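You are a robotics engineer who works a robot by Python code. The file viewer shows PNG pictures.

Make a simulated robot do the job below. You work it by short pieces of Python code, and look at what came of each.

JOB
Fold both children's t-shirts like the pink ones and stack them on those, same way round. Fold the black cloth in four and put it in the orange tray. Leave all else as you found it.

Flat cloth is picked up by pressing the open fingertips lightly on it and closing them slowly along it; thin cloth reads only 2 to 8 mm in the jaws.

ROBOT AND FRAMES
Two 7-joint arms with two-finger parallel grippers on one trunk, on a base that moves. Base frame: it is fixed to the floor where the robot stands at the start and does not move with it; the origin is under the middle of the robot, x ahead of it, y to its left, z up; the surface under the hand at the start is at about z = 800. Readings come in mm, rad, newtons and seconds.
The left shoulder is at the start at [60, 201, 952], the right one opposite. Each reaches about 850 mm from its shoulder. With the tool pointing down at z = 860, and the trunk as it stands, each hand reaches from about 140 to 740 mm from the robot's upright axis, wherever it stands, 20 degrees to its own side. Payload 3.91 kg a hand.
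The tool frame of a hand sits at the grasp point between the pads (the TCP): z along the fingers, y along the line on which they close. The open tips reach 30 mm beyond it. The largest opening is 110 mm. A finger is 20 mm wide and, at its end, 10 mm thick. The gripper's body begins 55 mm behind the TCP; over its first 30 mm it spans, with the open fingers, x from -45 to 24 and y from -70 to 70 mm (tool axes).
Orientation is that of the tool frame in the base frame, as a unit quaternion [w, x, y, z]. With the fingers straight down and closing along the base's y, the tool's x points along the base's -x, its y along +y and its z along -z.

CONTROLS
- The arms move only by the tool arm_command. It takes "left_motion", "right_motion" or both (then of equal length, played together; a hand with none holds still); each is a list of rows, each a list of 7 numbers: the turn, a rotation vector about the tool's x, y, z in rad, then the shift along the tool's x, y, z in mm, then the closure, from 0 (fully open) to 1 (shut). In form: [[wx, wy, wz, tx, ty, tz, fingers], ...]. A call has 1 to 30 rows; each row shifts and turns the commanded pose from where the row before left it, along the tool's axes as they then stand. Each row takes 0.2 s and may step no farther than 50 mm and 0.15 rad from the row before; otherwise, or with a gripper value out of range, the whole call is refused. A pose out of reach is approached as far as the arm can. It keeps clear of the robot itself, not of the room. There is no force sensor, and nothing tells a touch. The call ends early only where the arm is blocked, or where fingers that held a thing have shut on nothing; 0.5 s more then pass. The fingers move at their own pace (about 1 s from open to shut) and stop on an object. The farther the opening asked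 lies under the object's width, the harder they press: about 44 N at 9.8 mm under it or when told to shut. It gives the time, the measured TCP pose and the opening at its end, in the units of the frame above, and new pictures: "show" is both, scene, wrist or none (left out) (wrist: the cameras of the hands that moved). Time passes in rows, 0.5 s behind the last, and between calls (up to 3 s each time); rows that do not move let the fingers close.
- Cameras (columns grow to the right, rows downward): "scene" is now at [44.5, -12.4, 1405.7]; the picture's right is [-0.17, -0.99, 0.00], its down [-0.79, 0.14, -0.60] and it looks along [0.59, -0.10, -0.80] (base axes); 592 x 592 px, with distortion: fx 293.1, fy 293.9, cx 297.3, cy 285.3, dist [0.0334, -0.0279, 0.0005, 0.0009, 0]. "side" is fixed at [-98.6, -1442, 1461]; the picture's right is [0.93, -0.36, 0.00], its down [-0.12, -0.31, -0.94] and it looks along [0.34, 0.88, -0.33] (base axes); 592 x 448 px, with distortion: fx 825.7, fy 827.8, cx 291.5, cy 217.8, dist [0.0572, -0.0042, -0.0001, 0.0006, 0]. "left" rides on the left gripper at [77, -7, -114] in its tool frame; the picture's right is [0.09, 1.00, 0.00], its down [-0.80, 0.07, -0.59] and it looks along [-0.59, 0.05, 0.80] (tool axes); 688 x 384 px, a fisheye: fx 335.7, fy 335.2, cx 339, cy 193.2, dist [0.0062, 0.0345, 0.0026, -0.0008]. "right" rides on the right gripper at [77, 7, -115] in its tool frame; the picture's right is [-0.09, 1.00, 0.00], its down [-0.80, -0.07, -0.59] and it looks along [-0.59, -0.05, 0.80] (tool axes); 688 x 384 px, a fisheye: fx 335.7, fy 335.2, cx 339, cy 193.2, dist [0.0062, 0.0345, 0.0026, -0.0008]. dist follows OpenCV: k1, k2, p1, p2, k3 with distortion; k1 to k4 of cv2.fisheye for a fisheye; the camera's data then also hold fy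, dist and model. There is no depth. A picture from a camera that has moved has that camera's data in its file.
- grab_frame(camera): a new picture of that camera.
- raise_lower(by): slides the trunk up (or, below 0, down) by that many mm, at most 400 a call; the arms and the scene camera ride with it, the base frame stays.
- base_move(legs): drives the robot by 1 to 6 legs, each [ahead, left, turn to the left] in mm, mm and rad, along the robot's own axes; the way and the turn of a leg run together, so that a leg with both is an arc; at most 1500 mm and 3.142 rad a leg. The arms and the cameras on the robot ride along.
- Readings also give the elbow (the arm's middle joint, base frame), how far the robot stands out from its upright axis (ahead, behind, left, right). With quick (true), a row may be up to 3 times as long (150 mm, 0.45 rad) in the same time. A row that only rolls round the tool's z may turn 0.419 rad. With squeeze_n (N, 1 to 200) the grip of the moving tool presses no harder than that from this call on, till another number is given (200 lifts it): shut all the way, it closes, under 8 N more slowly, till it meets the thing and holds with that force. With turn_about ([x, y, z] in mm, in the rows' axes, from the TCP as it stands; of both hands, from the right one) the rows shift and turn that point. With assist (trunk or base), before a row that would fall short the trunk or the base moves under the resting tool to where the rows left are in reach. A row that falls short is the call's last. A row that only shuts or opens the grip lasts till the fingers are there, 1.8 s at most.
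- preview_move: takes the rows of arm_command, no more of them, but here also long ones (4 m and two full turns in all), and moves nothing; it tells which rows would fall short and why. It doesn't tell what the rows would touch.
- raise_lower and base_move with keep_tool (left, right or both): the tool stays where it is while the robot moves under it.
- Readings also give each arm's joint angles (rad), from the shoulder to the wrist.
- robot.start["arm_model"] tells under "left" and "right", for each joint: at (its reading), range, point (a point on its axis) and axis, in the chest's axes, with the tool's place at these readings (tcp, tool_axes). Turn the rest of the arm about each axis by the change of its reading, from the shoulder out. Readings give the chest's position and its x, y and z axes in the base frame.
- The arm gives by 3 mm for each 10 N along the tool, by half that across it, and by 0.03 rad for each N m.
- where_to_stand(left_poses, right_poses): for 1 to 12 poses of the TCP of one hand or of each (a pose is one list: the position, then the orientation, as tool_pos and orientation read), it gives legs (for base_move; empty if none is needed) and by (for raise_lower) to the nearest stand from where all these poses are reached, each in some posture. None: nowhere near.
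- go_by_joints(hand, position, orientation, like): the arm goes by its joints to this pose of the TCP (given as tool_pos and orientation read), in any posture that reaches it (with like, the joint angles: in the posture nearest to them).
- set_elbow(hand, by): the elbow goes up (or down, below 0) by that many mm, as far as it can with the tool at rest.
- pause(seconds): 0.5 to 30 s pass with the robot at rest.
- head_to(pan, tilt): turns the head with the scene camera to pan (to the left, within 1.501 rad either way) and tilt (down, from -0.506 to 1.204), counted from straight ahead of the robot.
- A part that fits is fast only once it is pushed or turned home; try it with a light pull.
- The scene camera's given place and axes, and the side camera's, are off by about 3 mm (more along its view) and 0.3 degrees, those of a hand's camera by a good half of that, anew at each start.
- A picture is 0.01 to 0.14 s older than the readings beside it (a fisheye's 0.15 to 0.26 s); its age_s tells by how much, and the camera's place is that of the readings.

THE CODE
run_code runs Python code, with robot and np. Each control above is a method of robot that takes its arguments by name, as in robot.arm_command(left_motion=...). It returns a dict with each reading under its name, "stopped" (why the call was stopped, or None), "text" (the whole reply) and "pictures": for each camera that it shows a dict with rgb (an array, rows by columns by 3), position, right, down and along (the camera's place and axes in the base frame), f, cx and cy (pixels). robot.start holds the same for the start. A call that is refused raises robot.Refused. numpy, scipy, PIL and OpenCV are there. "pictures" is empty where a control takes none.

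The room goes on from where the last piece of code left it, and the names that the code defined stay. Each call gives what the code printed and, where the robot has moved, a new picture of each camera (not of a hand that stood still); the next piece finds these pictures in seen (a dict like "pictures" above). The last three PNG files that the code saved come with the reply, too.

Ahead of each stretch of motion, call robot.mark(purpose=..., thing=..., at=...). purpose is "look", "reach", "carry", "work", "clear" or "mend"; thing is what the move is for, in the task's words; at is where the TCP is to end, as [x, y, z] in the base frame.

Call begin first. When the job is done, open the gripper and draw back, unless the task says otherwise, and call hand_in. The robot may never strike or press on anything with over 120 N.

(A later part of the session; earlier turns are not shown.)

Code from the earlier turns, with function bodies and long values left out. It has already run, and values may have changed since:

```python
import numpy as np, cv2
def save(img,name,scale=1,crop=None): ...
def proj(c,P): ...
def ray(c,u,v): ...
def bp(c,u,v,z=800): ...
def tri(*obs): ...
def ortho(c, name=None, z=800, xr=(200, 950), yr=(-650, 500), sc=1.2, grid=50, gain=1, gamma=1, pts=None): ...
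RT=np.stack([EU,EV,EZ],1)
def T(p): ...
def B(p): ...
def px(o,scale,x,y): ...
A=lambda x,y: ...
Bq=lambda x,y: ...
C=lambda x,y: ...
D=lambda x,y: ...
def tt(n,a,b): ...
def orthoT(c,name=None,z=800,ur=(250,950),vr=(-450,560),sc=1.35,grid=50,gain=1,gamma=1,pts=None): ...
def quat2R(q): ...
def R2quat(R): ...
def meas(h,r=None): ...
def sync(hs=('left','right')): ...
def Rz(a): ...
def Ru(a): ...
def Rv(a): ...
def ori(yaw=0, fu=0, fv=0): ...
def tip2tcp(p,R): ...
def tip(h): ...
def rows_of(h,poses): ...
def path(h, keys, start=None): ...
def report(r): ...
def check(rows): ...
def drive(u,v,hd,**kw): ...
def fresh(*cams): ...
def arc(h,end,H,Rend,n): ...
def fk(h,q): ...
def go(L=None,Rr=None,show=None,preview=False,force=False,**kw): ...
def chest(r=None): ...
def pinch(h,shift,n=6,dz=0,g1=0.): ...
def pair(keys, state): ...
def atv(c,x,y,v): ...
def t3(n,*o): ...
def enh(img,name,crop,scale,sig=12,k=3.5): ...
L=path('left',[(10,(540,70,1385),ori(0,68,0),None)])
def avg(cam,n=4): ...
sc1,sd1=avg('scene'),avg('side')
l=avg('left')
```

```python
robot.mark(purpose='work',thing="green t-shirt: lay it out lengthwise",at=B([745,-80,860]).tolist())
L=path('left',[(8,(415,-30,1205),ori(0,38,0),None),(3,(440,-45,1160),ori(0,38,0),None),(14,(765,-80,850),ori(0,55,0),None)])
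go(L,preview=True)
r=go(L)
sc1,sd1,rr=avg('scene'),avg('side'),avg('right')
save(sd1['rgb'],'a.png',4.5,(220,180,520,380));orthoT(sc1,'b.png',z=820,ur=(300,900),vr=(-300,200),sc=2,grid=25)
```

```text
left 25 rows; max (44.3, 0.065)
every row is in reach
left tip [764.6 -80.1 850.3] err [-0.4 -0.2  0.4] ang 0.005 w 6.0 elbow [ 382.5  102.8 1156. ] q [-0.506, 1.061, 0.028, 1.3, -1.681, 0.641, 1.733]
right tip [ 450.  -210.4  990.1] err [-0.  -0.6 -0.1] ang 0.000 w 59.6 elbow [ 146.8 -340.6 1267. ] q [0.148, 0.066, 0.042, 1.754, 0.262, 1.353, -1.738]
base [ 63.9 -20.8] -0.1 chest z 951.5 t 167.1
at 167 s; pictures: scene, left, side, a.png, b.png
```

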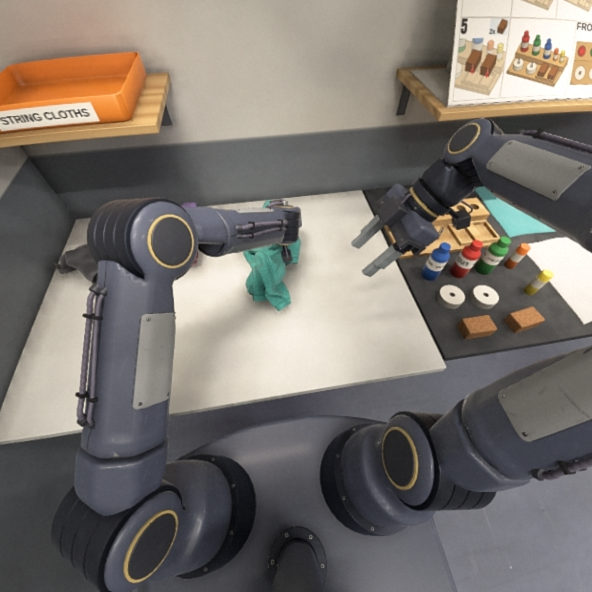

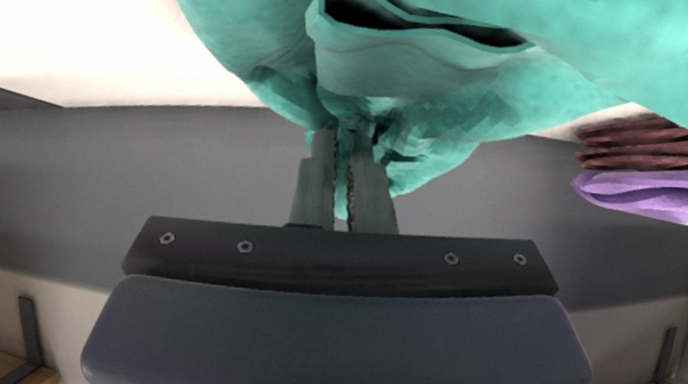

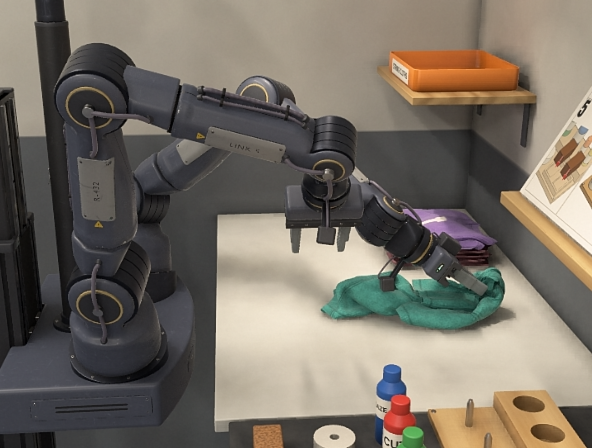

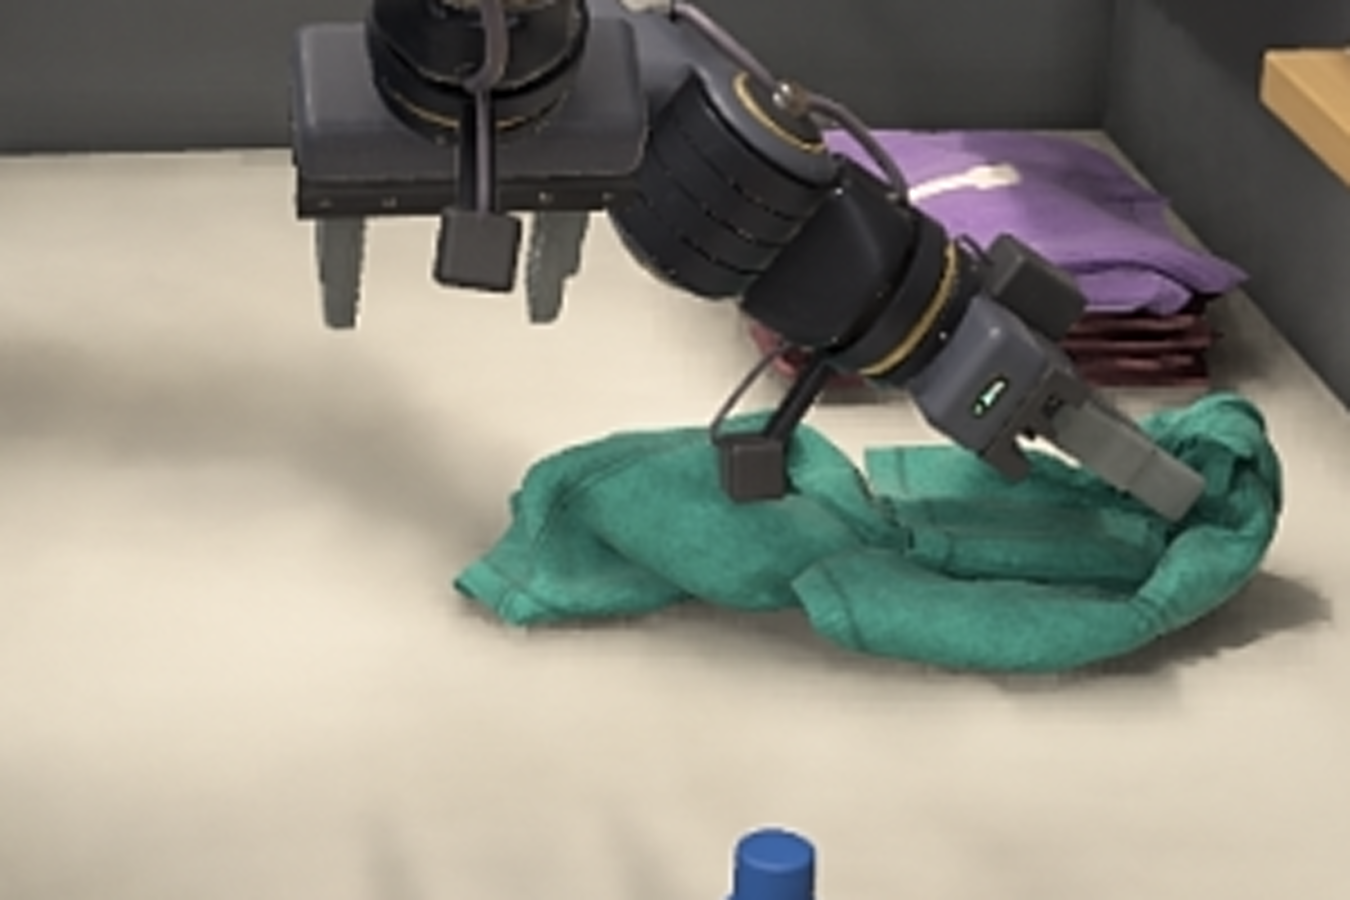

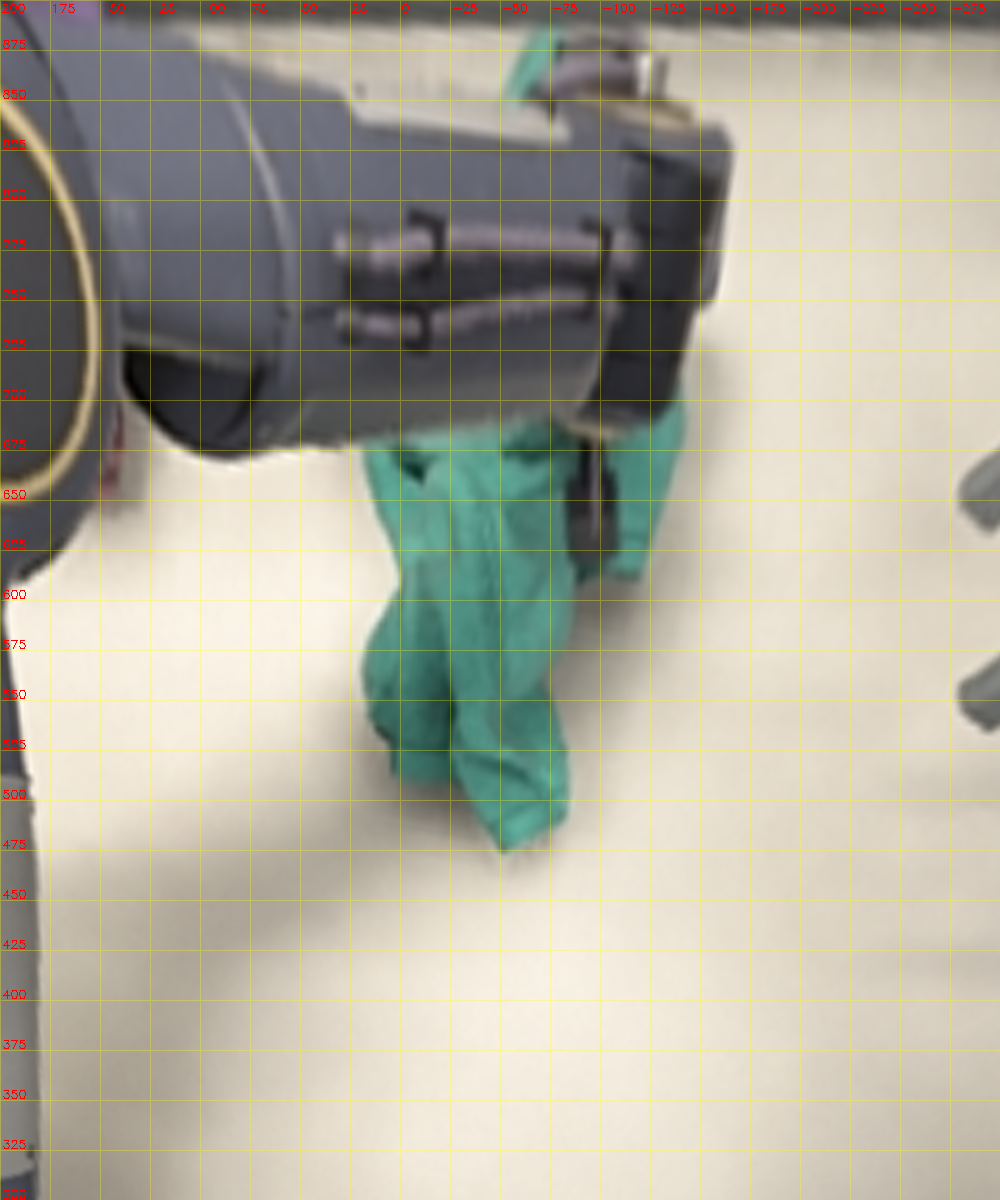

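```python
robot.mark(purpose='reach',thing="green t-shirt, hem corners",at=B([515,10,850]).tolist())
L=path('left',[(3,(765,-80,853),None,30),(1,None,None,None),(3,(735,-75,905),ori(0,48,0),40),(6,(600,10,950),ori(-40,22,-6),44),(6,(505,45,925),ori(-85,3,-12),44)])
R_=path('right',[(9,None,None,None),(10,(480,-95,915),ori(90,3,12),44)])
r=go(L,R_)
sc1,sd1,l,rr=avg('scene'),avg('side'),avg('left'),avg('right')
save(l['rgb'],'a.png',4,(270,0,600,240));save(rr['rgb'],'b.png',4,(90,0,420,240));save(sc1['rgb'],'c.png',8,(210,190,330,320))
```

```text
left tip [505.7  44.5 925.4] err [ 0.8 -0.6  0.4] ang 0.004 w 43.2 elbow [ 281.6  314.  1220. ] q [0.206, 0.49, 0.815, 1.702, -0.546, 1.18, -0.705]
right tip [479.6 -94.9 914.9] err [-0.4  0.1 -0.1] ang 0.003 w 45.6 elbow [ 227.2 -308.9 1261. ] q [-0.23, 0.318, 0.194, 1.819, -0.246, 1.031, -1.031]
base [ 63.9 -20.8] -0.1 chest z 951.0 t 172.2
at 172 s; pictures: scene, right, left, side, a.png, b.png, c.png
```

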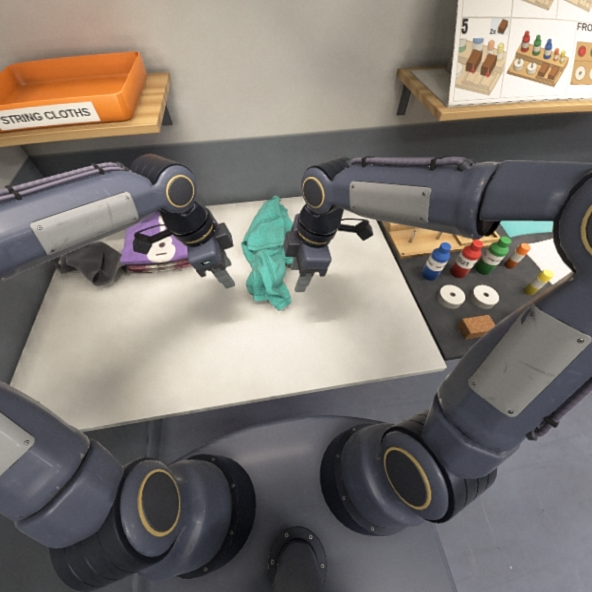

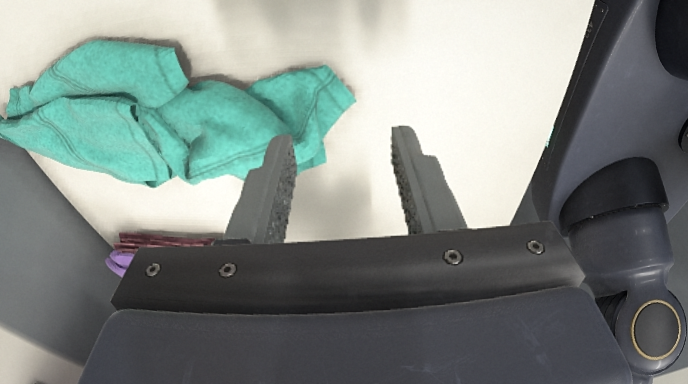

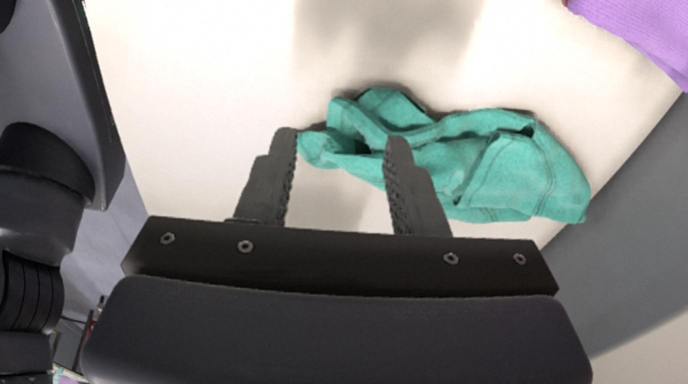

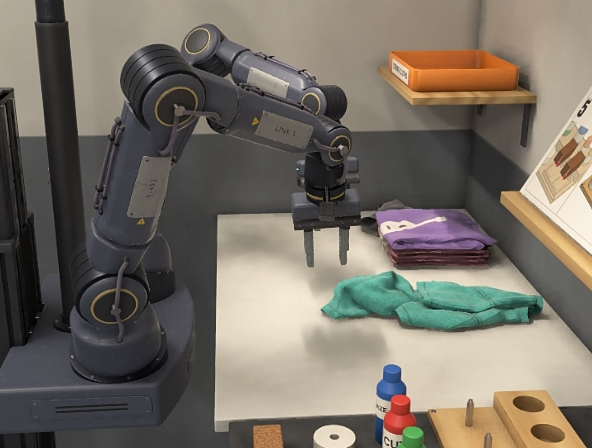

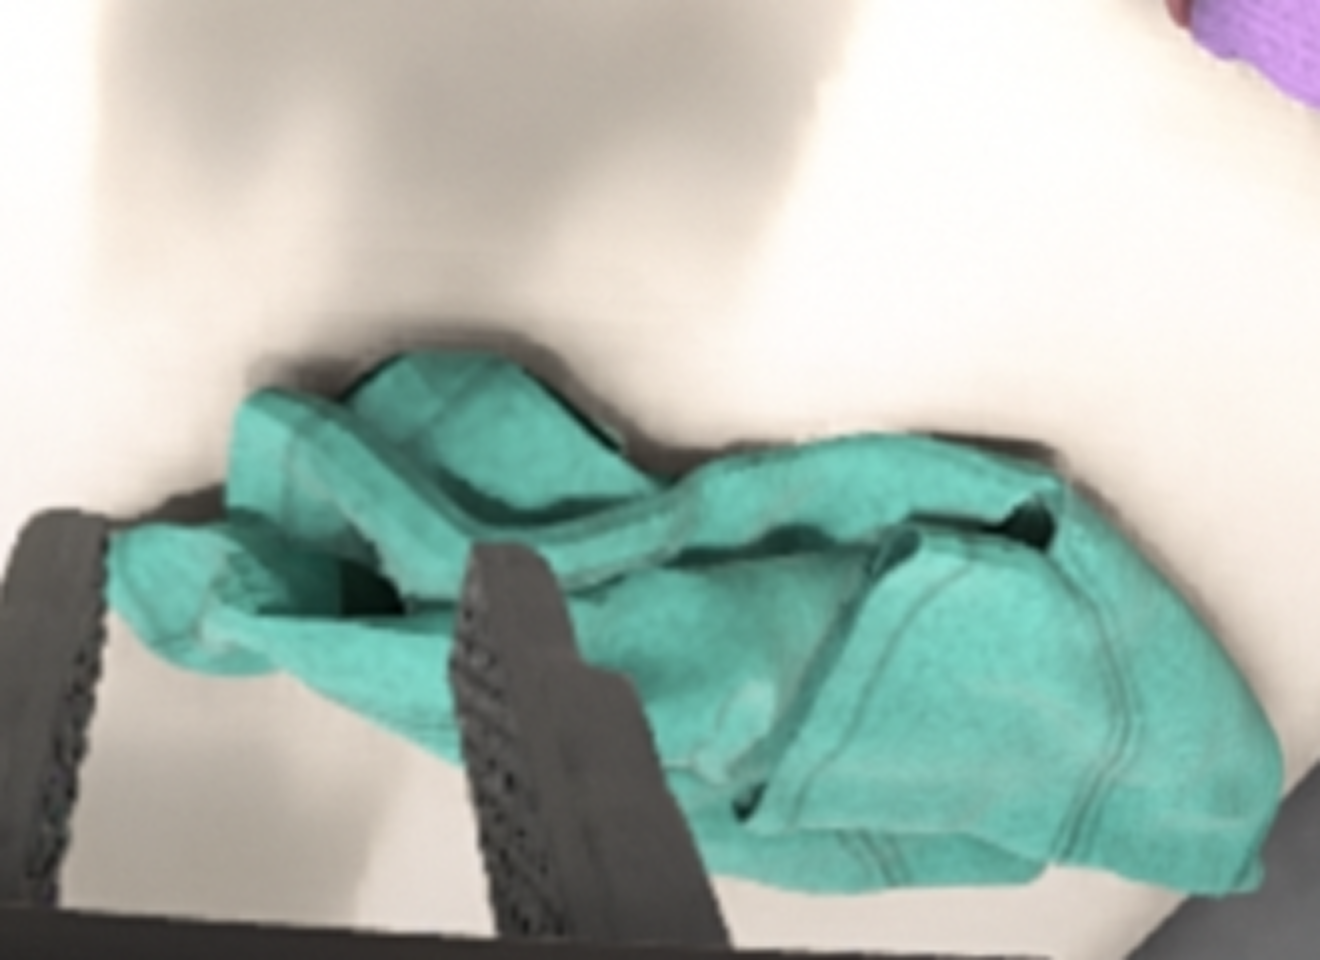

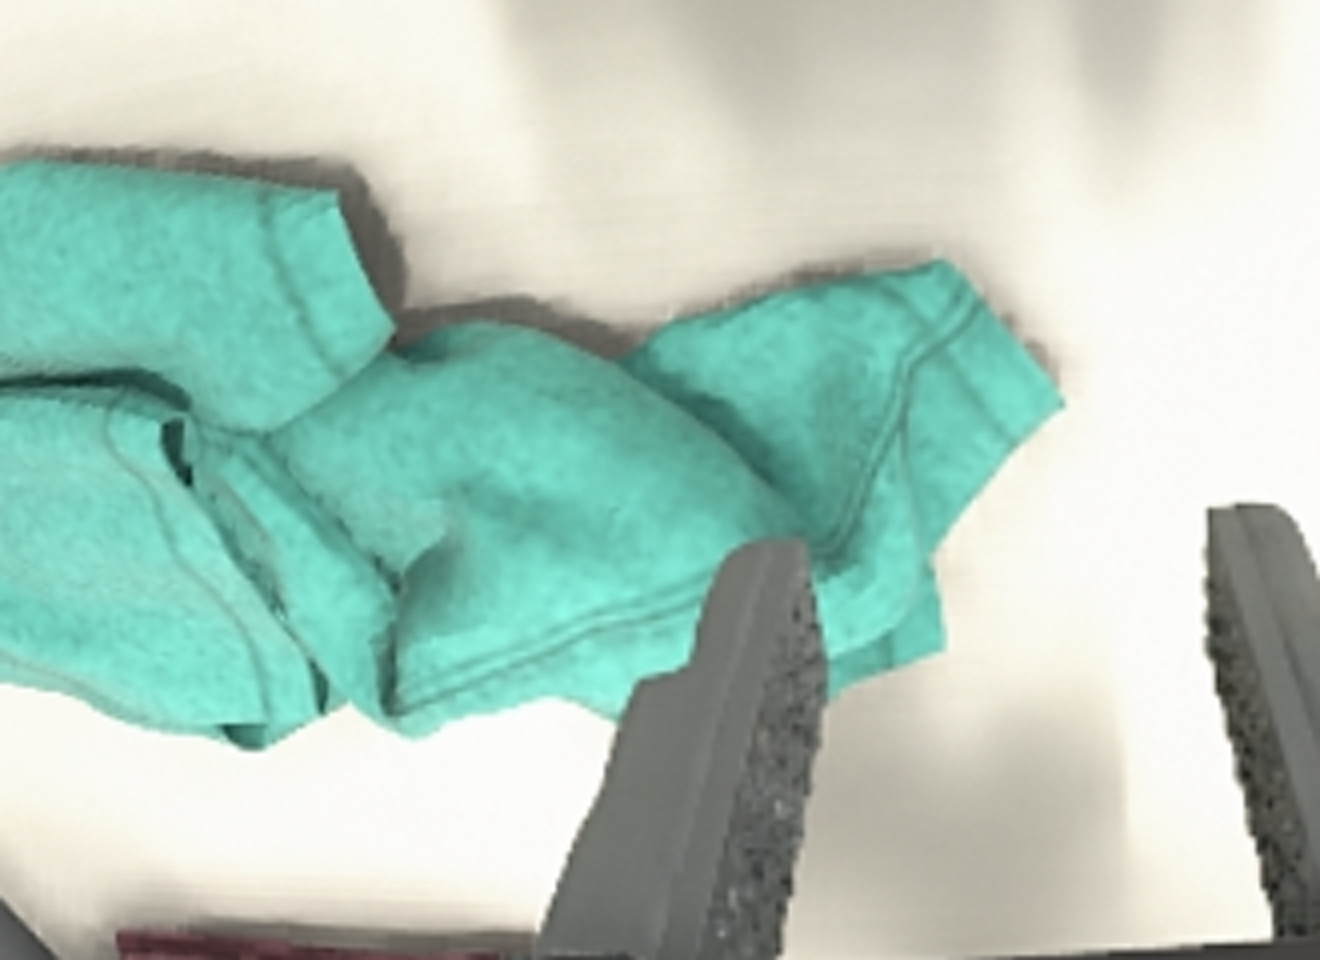

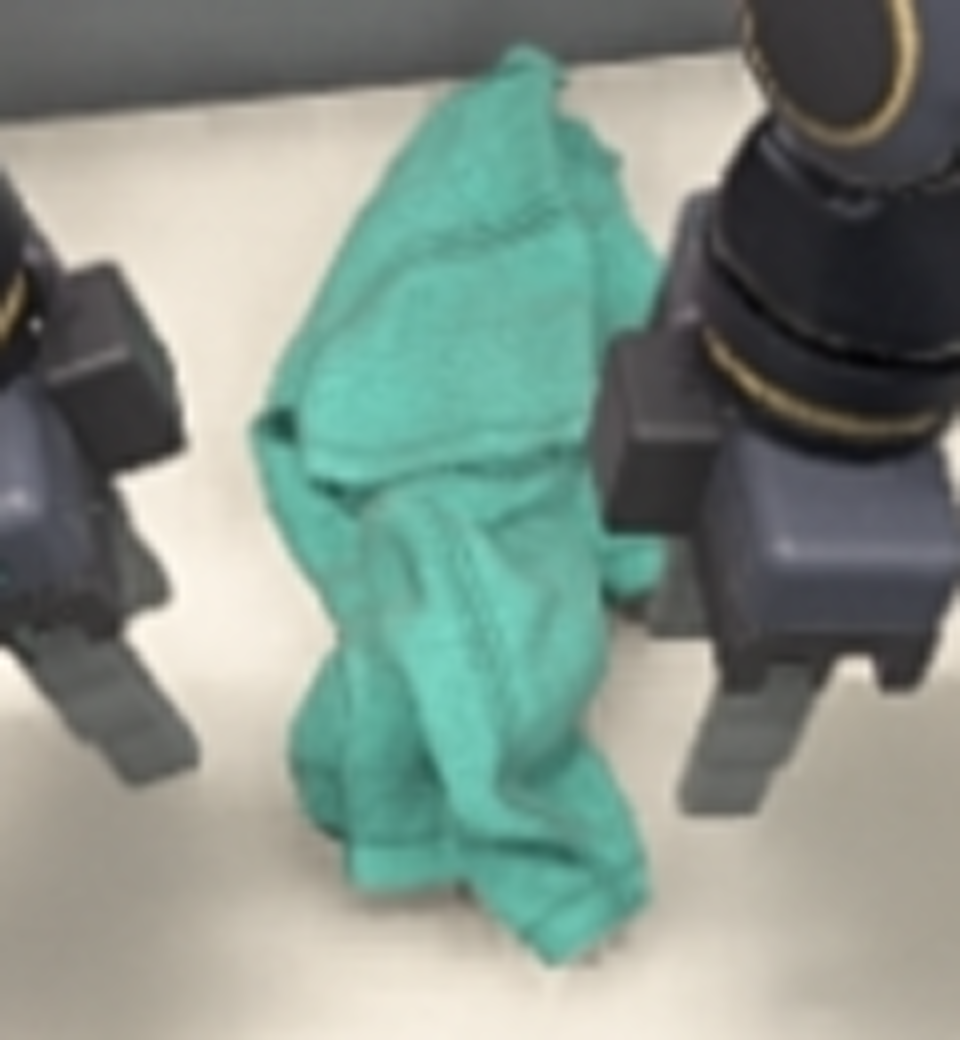

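```python
t3('R seam end',(rr,333.5,74.5),(sc1,288.5,303))
t3('R corner a',(rr,325.5,65),(sc1,291,301),(sd1,334.5,319))
t3('R corner b',(rr,355.5,101),(sc1,279,310),(sd1,321,309))
t3('L end',(l,329.5,100),(sc1,254.3,300.3))
t3('L end right',(l,326.5,126),(sc1,267,299.5))
t3('L lobe',(l,378,88),(sc1,246.5,287))
enh(l['rgb'],'a.png',(290,75,450,175),8,sig=20);enh(rr['rgb'],'b.png',(230,50,370,190),8,sig=20);enh(sc1['rgb'],'c.png',(238,245,300,315),16,sig=20)
```

```text
R seam end [489.5 -79.2 817.2] [2.0, 2.0]
R corner a [498.3 -85.3 804.2] [4.3, 5.2, 3.9]
R corner b [477.  -52.9 808.6] [3.9, 3.6, 3.3]
L end [508.    2.2 822.9] [1.3, 1.3]
L end right [509.9 -28.2 816.7] [0.7, 0.7]
L lobe [545.2  19.1 825.3] [4.4, 4.4]
at 172 s; pictures: a.png, b.png, c.png
```

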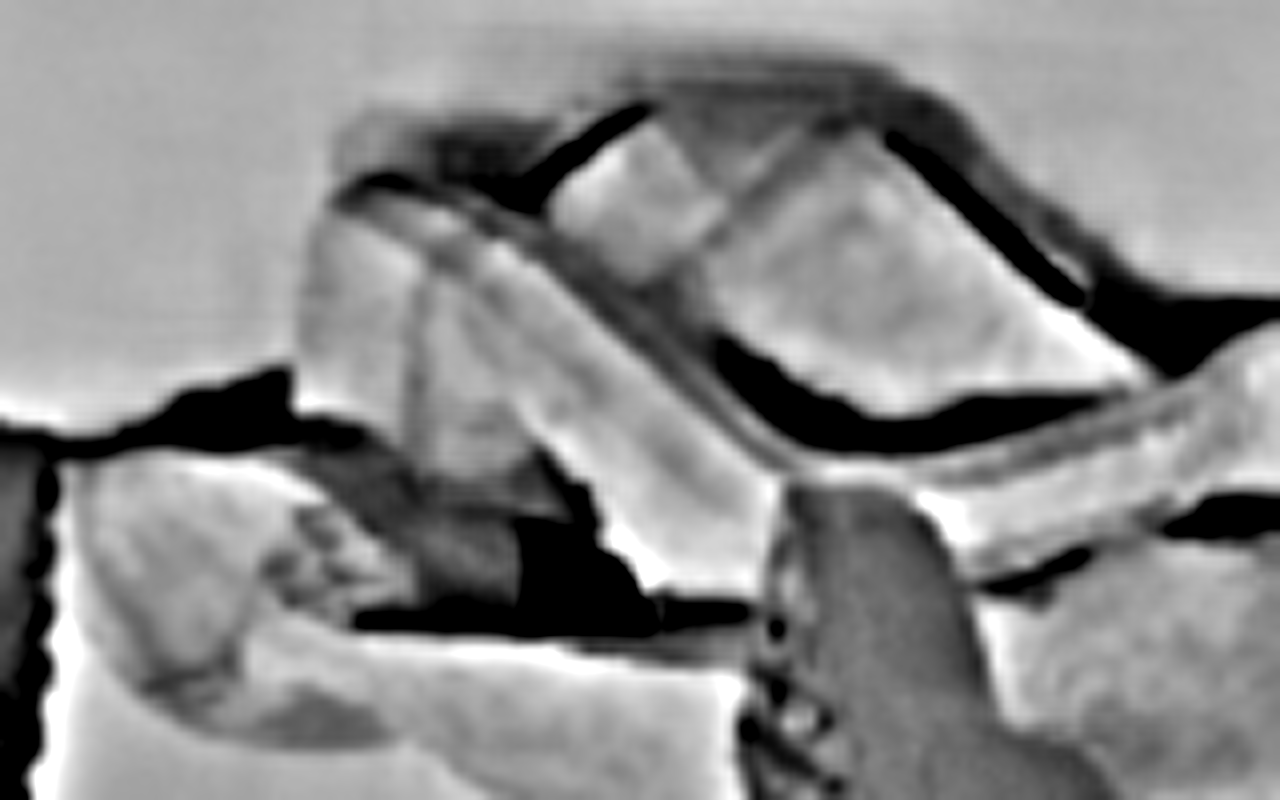

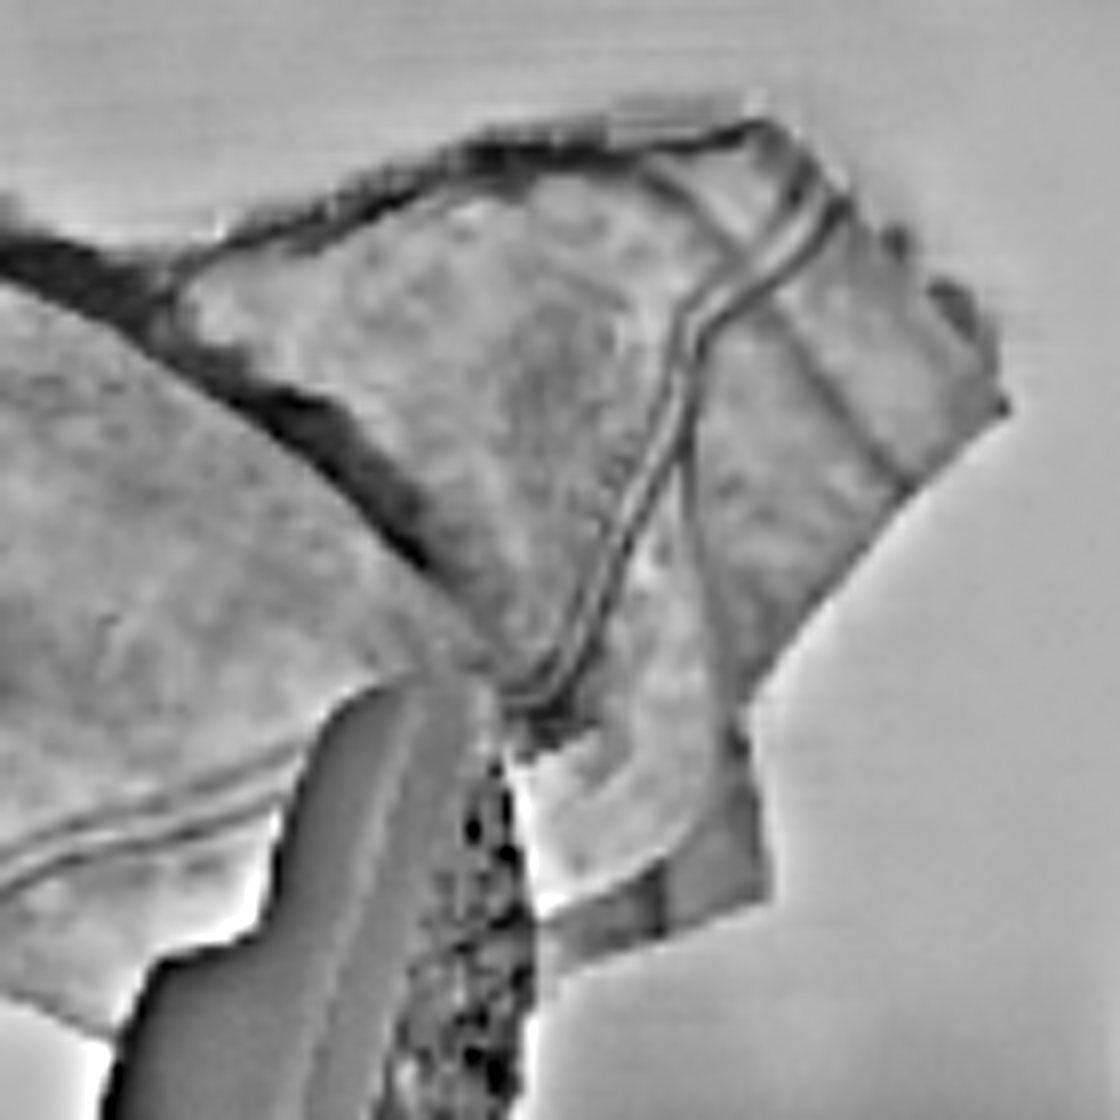

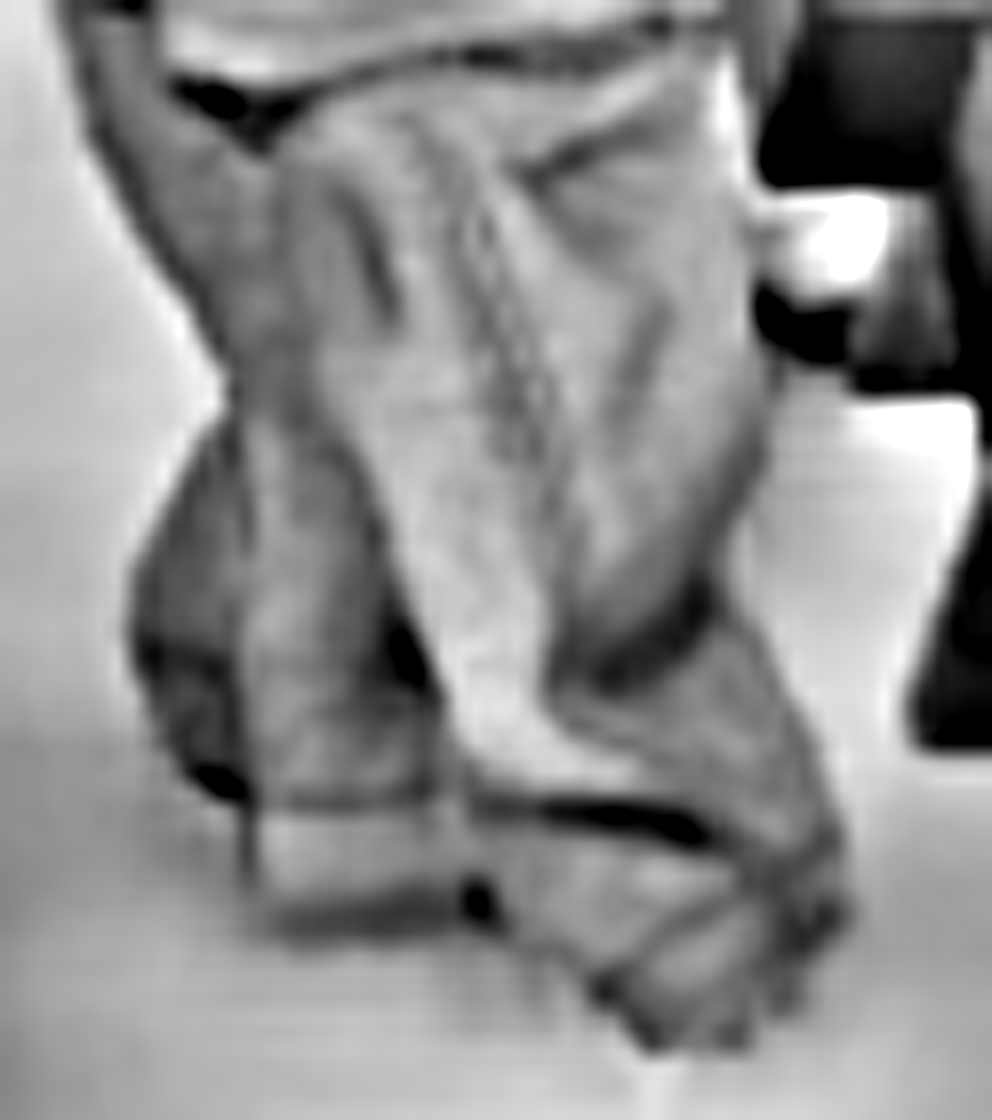

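```python
Ra=ori(-90,35,-5)
L=path('left',[(5,(497,6,860),Ra,40),(4,(521,0,818.5),None,None)])
R_=path('right',[(5,(480,-130,900),ori(105,3,12),44),(4,None,None,None)])
go(L,R_)
l=avg('left');save(l['rgb'],'a.png',4,(220,20,520,240))
```

```text
left tip [ 5.209e+02 -3.000e-01  8.181e+02] err [-0.  -0.2 -0.4] ang 0.005 w 40.0 elbow [ 319.4  237.5 1222. ] q [-0.201, 0.627, 0.468, 2.138, -1.658, 0.759, 0.363]
right tip [ 480.1 -129.8  899.9] err [ 0.   0.2 -0.1] ang 0.002 w 45.6 elbow [ 220.7 -322.2 1259. ] q [-0.115, 0.29, 0.211, 1.866, -0.251, 0.998, -1.381]
base [ 63.9 -20.8] -0.1 chest z 950.6 t 174.5
at 175 s; pictures: scene, right, left, side, a.png
```

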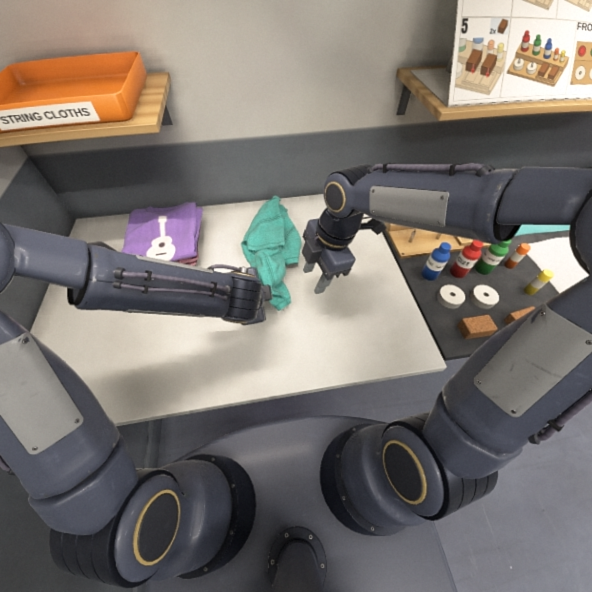

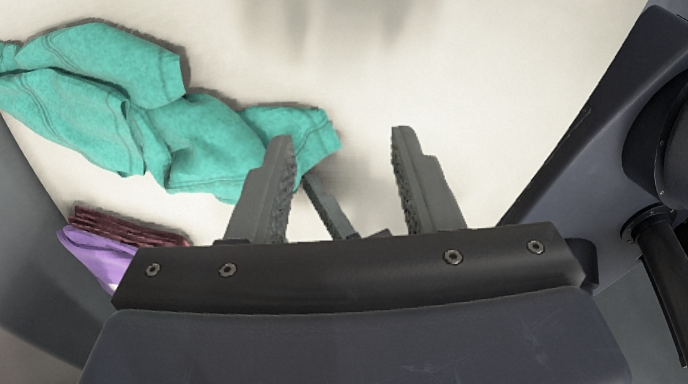

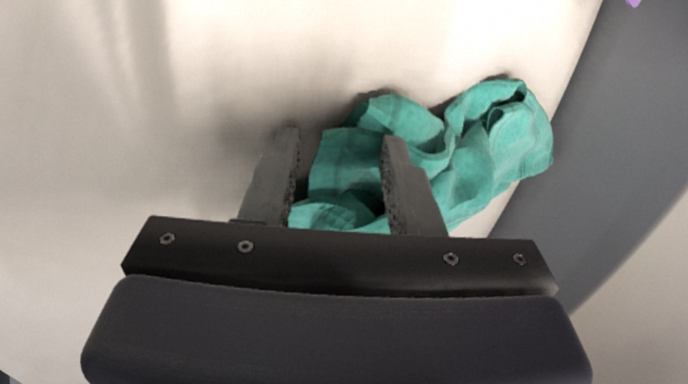

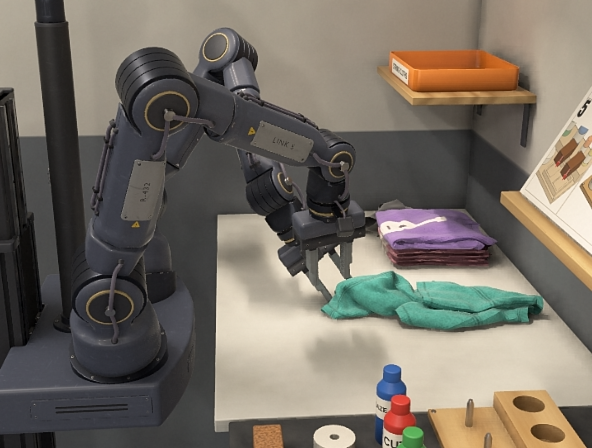

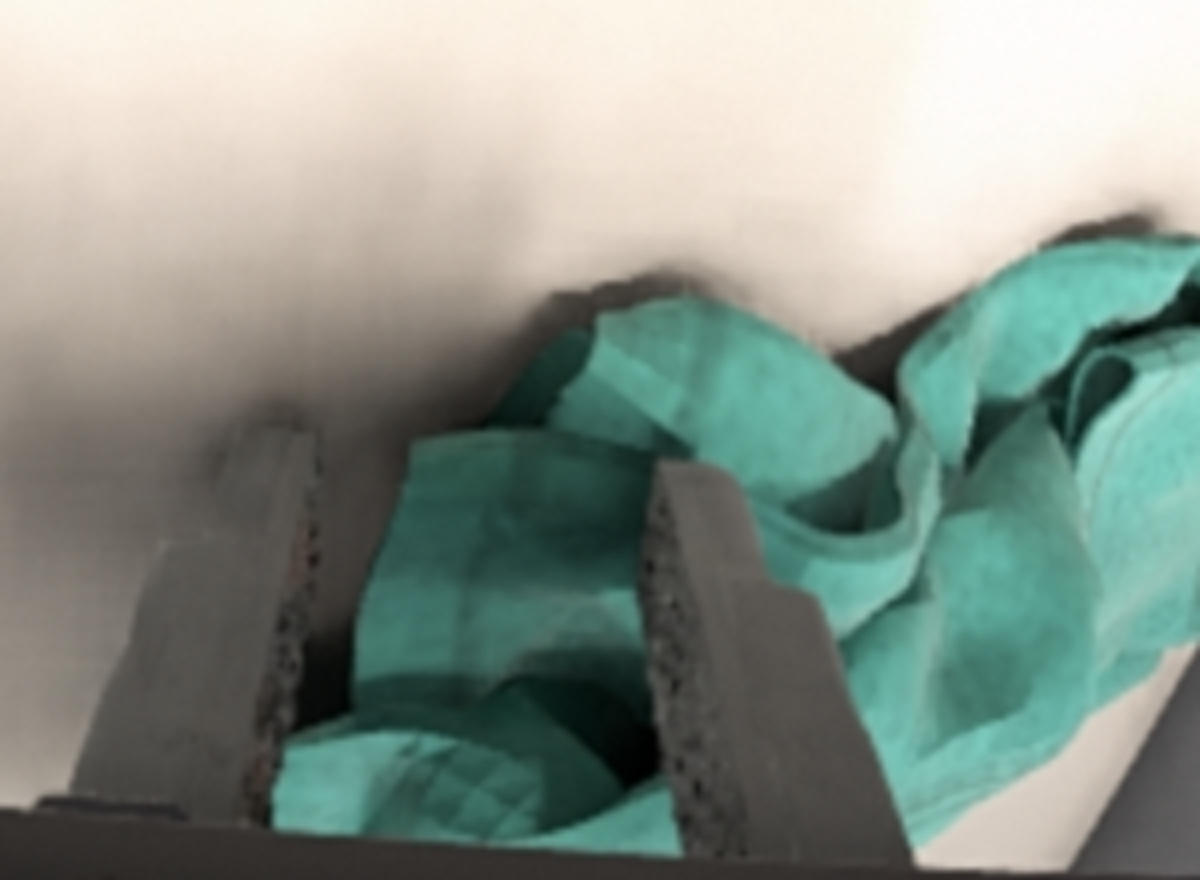

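```python
go(pinch('left',np.array([.82,0,.57])*11,n=6))
L=path('left',[(3,(524,8,855),None,None),(4,(505,65,885),ori(-90,20,-15),None)])
go(L)
sc1,sd1,l,rr=avg('scene'),avg('side'),avg('left'),avg('right')
save(l['rgb'],'a.png',4,(220,20,520,240));save(rr['rgb'],'b.png',4,(120,20,420,240));save(sc1['rgb'],'c.png',8,(210,190,330,320))
```

```text
left tip [ 5.306e+02 -2.000e-01  8.248e+02] err [ 0.6 -0.1  0. ] ang 0.005 w 1.6 elbow [ 317.6  240.1 1222. ] q [-0.194, 0.62, 0.469, 2.107, -1.623, 0.752, 0.307]
right tip [ 480.1 -129.9  899.9] err [ 0.   0.1 -0.1] ang 0.002 w 45.6 elbow [ 220.7 -322.2 1259. ] q [-0.115, 0.29, 0.211, 1.866, -0.251, 0.998, -1.382]
base [ 63.9 -20.8] -0.1 chest z 950.6 t 176.2
left tip [505.6  65.2 885.4] err [0.6 0.3 0.4] ang 0.003 w 1.6 elbow [ 227.7  320.2 1241. ] q [0.293, 0.323, 0.744, 2.049, -0.724, 0.67, -0.656]
right tip [ 480.1 -129.6  900. ] err [ 0.1  0.4 -0. ] ang 0.002 w 45.6 elbow [ 220.7 -322.2 1259. ] q [-0.115, 0.29, 0.211, 1.864, -0.251, 0.998, -1.382]
base [ 63.9 -20.8] -0.1 chest z 950.6 t 178.1
at 178 s; pictures: scene, left, side, a.png, b.png, c.png
```

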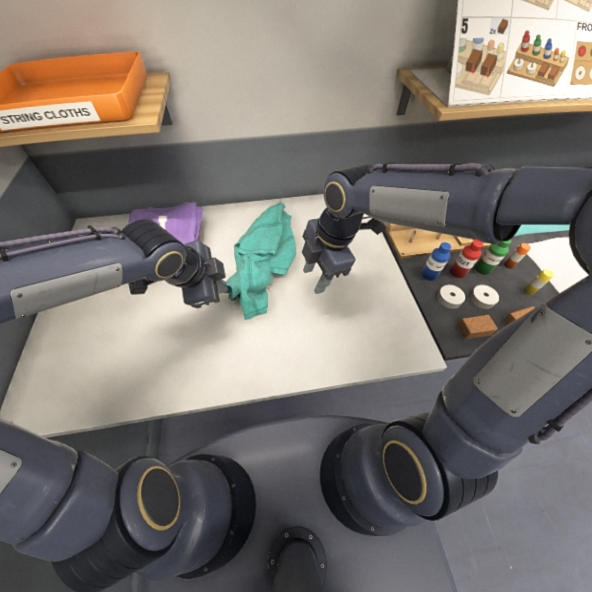

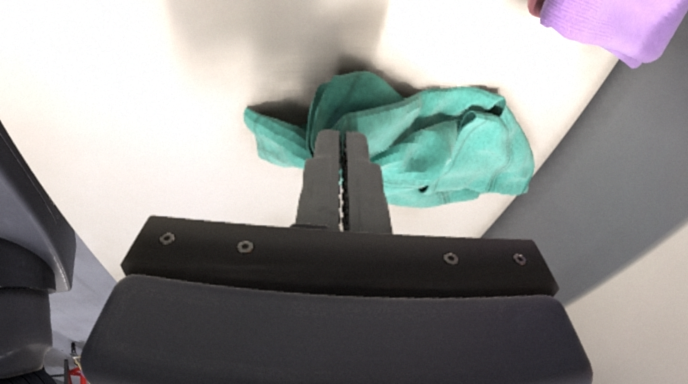

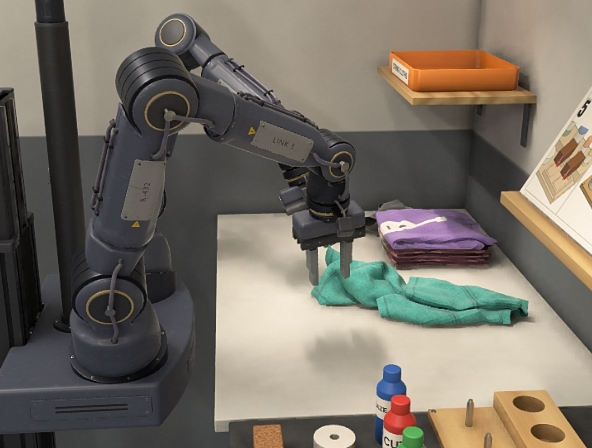

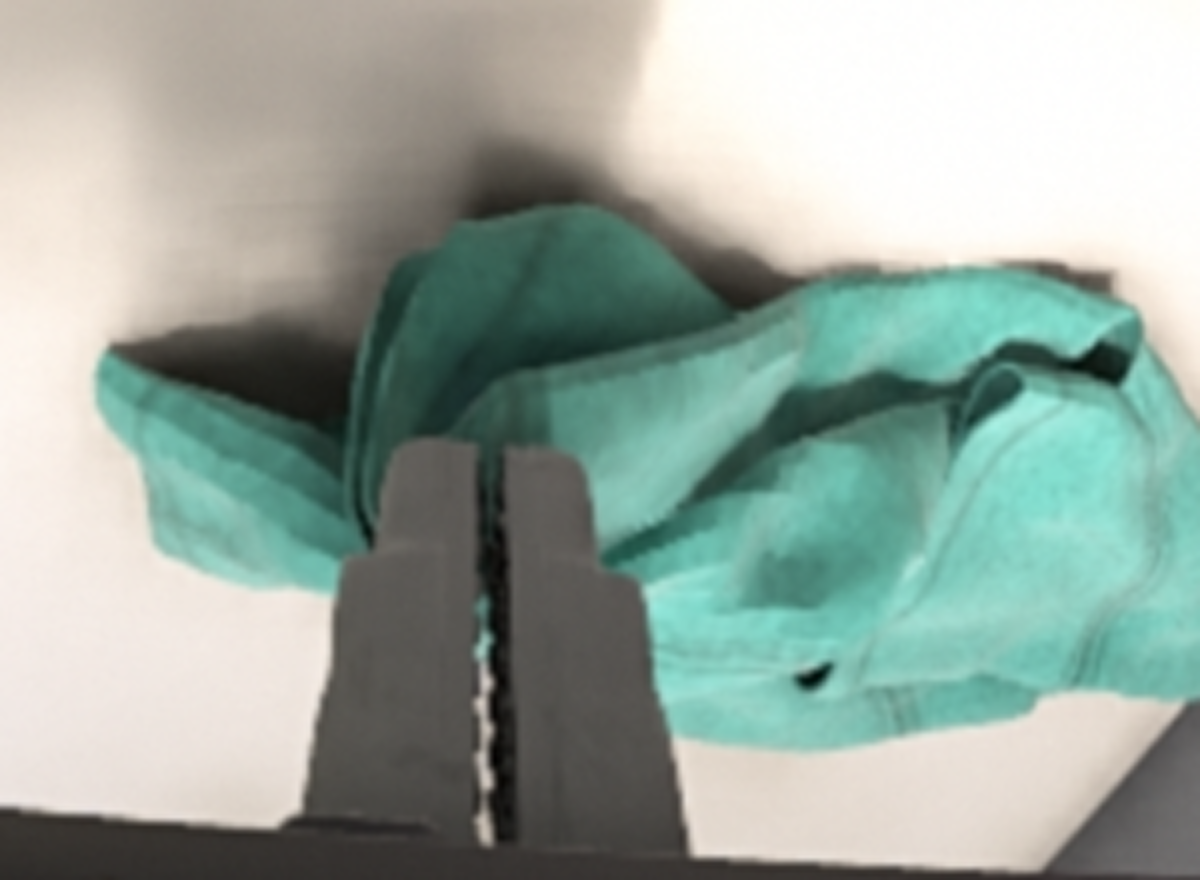

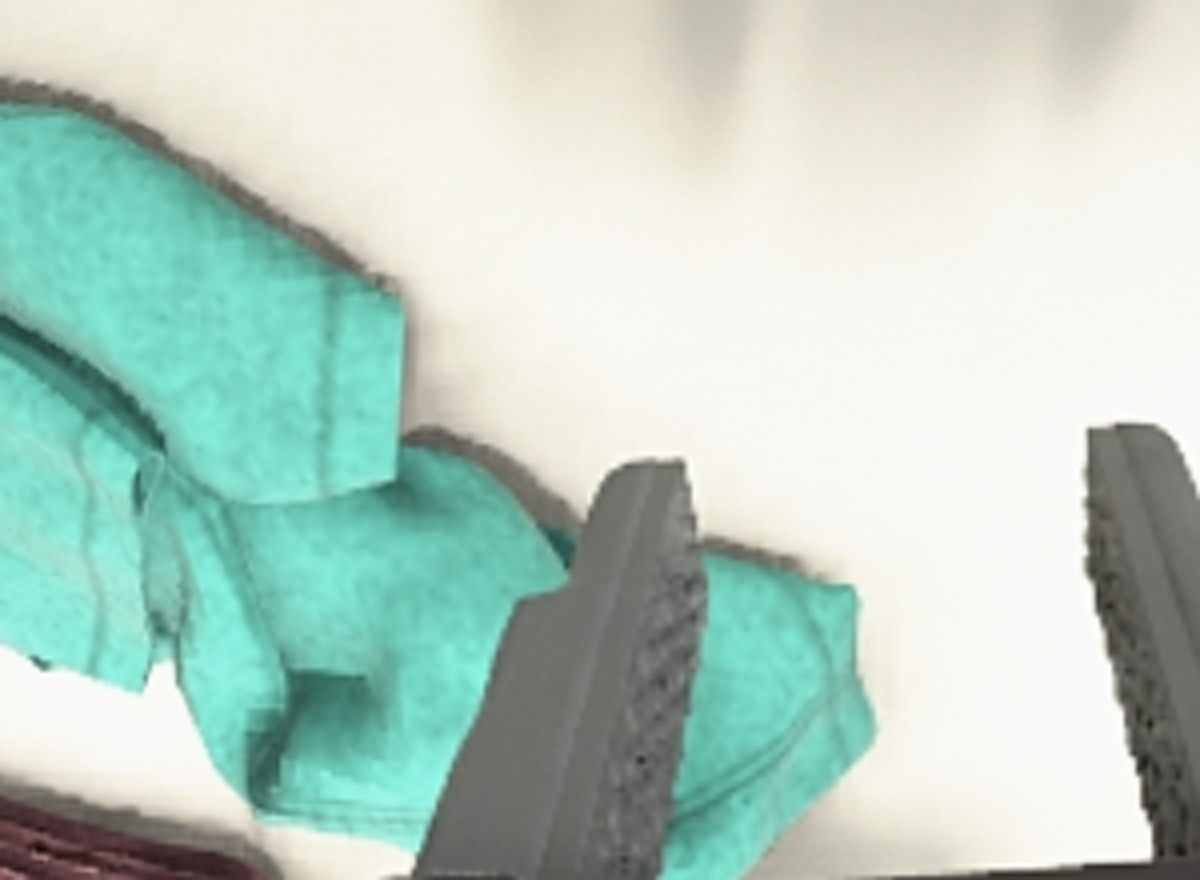

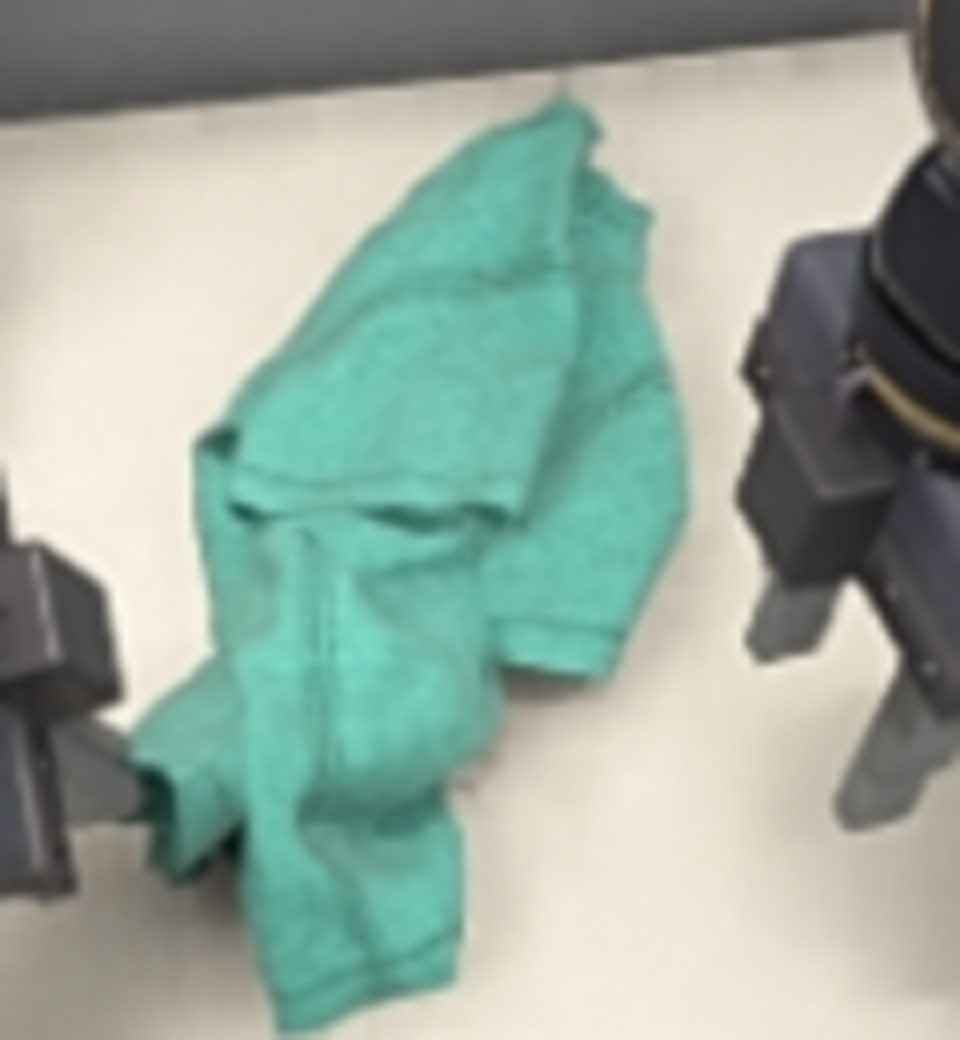

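```python
t3('R seam end',(rr,334.5,192.5),(sc1,258,314.5))
t3('R right',(rr,334,167),(sc1,266.5,312.5),(l,258,158))
t3('R left',(rr,339,205),(sc1,245,319.5),(l,246,108))
t3('seam up',(rr,290,224),(sc1,251,298))
enh(sc1['rgb'],'c.png',(222,270,282,330),16,sig=20)
```

```text
R seam end [471.3  -3.5 818.1] [0.1, 0.1]
R right [478.2 -22.8 805.5] [2.4, 2.5, 1.3]
R left [467.4  28.8 806.1] [4.5, 2.7, 2.6]
seam up [502.8   8.3 850. ] [4.2, 4.2]
at 178 s; pictures: c.png
```

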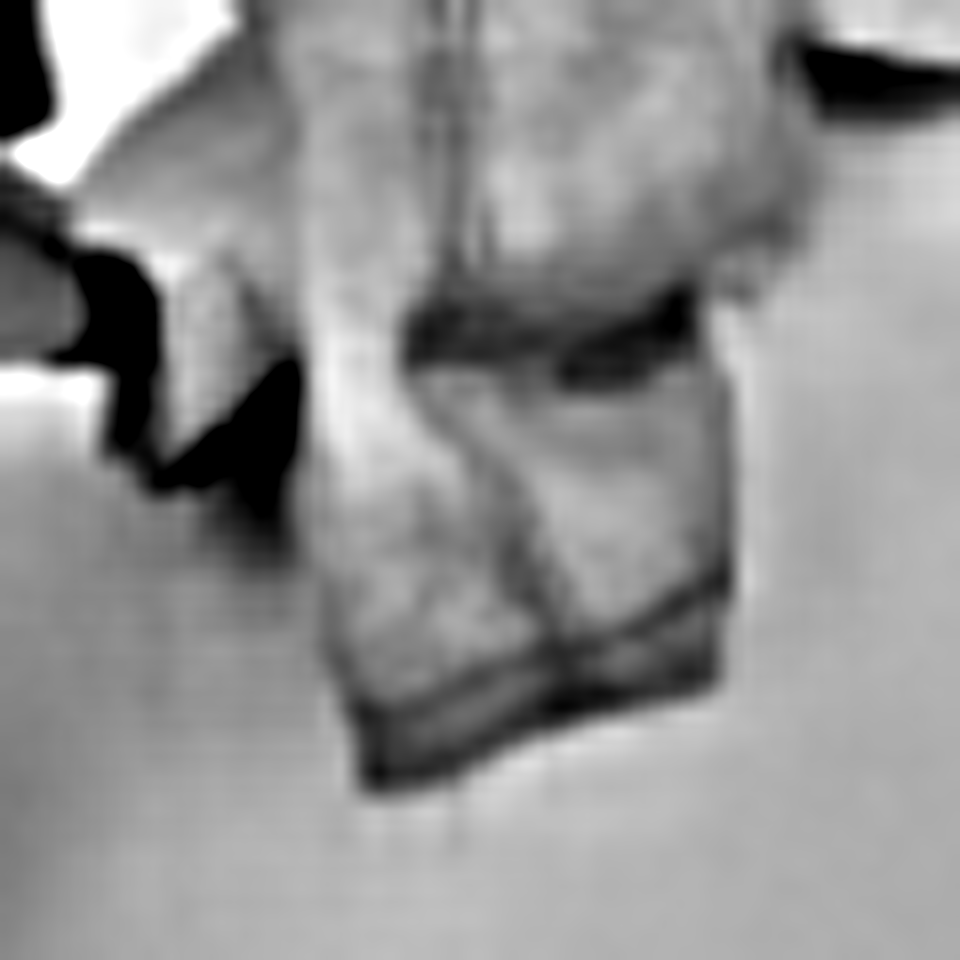

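```python
Rb=Rz(12)@ori(90,20,12)
R_=path('right',[(5,(468,-22,868),Rb,40),(4,(482,-2,816),None,None)])
go(None,R_)
rr=avg('right');save(rr['rgb'],'b.png',4,(190,20,490,240))
```

```text
left tip [505.6  65.3 885. ] err [ 0.6  0.3 -0. ] ang 0.003 w 1.6 elbow [ 227.7  320.2 1241. ] q [0.29, 0.325, 0.742, 2.051, -0.728, 0.672, -0.653]
right tip [482.7  -1.2 815.6] err [ 0.6  0.9 -0.4] ang 0.004 w 39.6 elbow [ 278. -240. 1252.] q [-0.51, 0.546, 0.054, 2.051, -0.672, 0.403, -0.642]
base [ 63.9 -20.8] -0.1 chest z 950.6 t 180.6
at 181 s; pictures: scene, right, side, b.png
```

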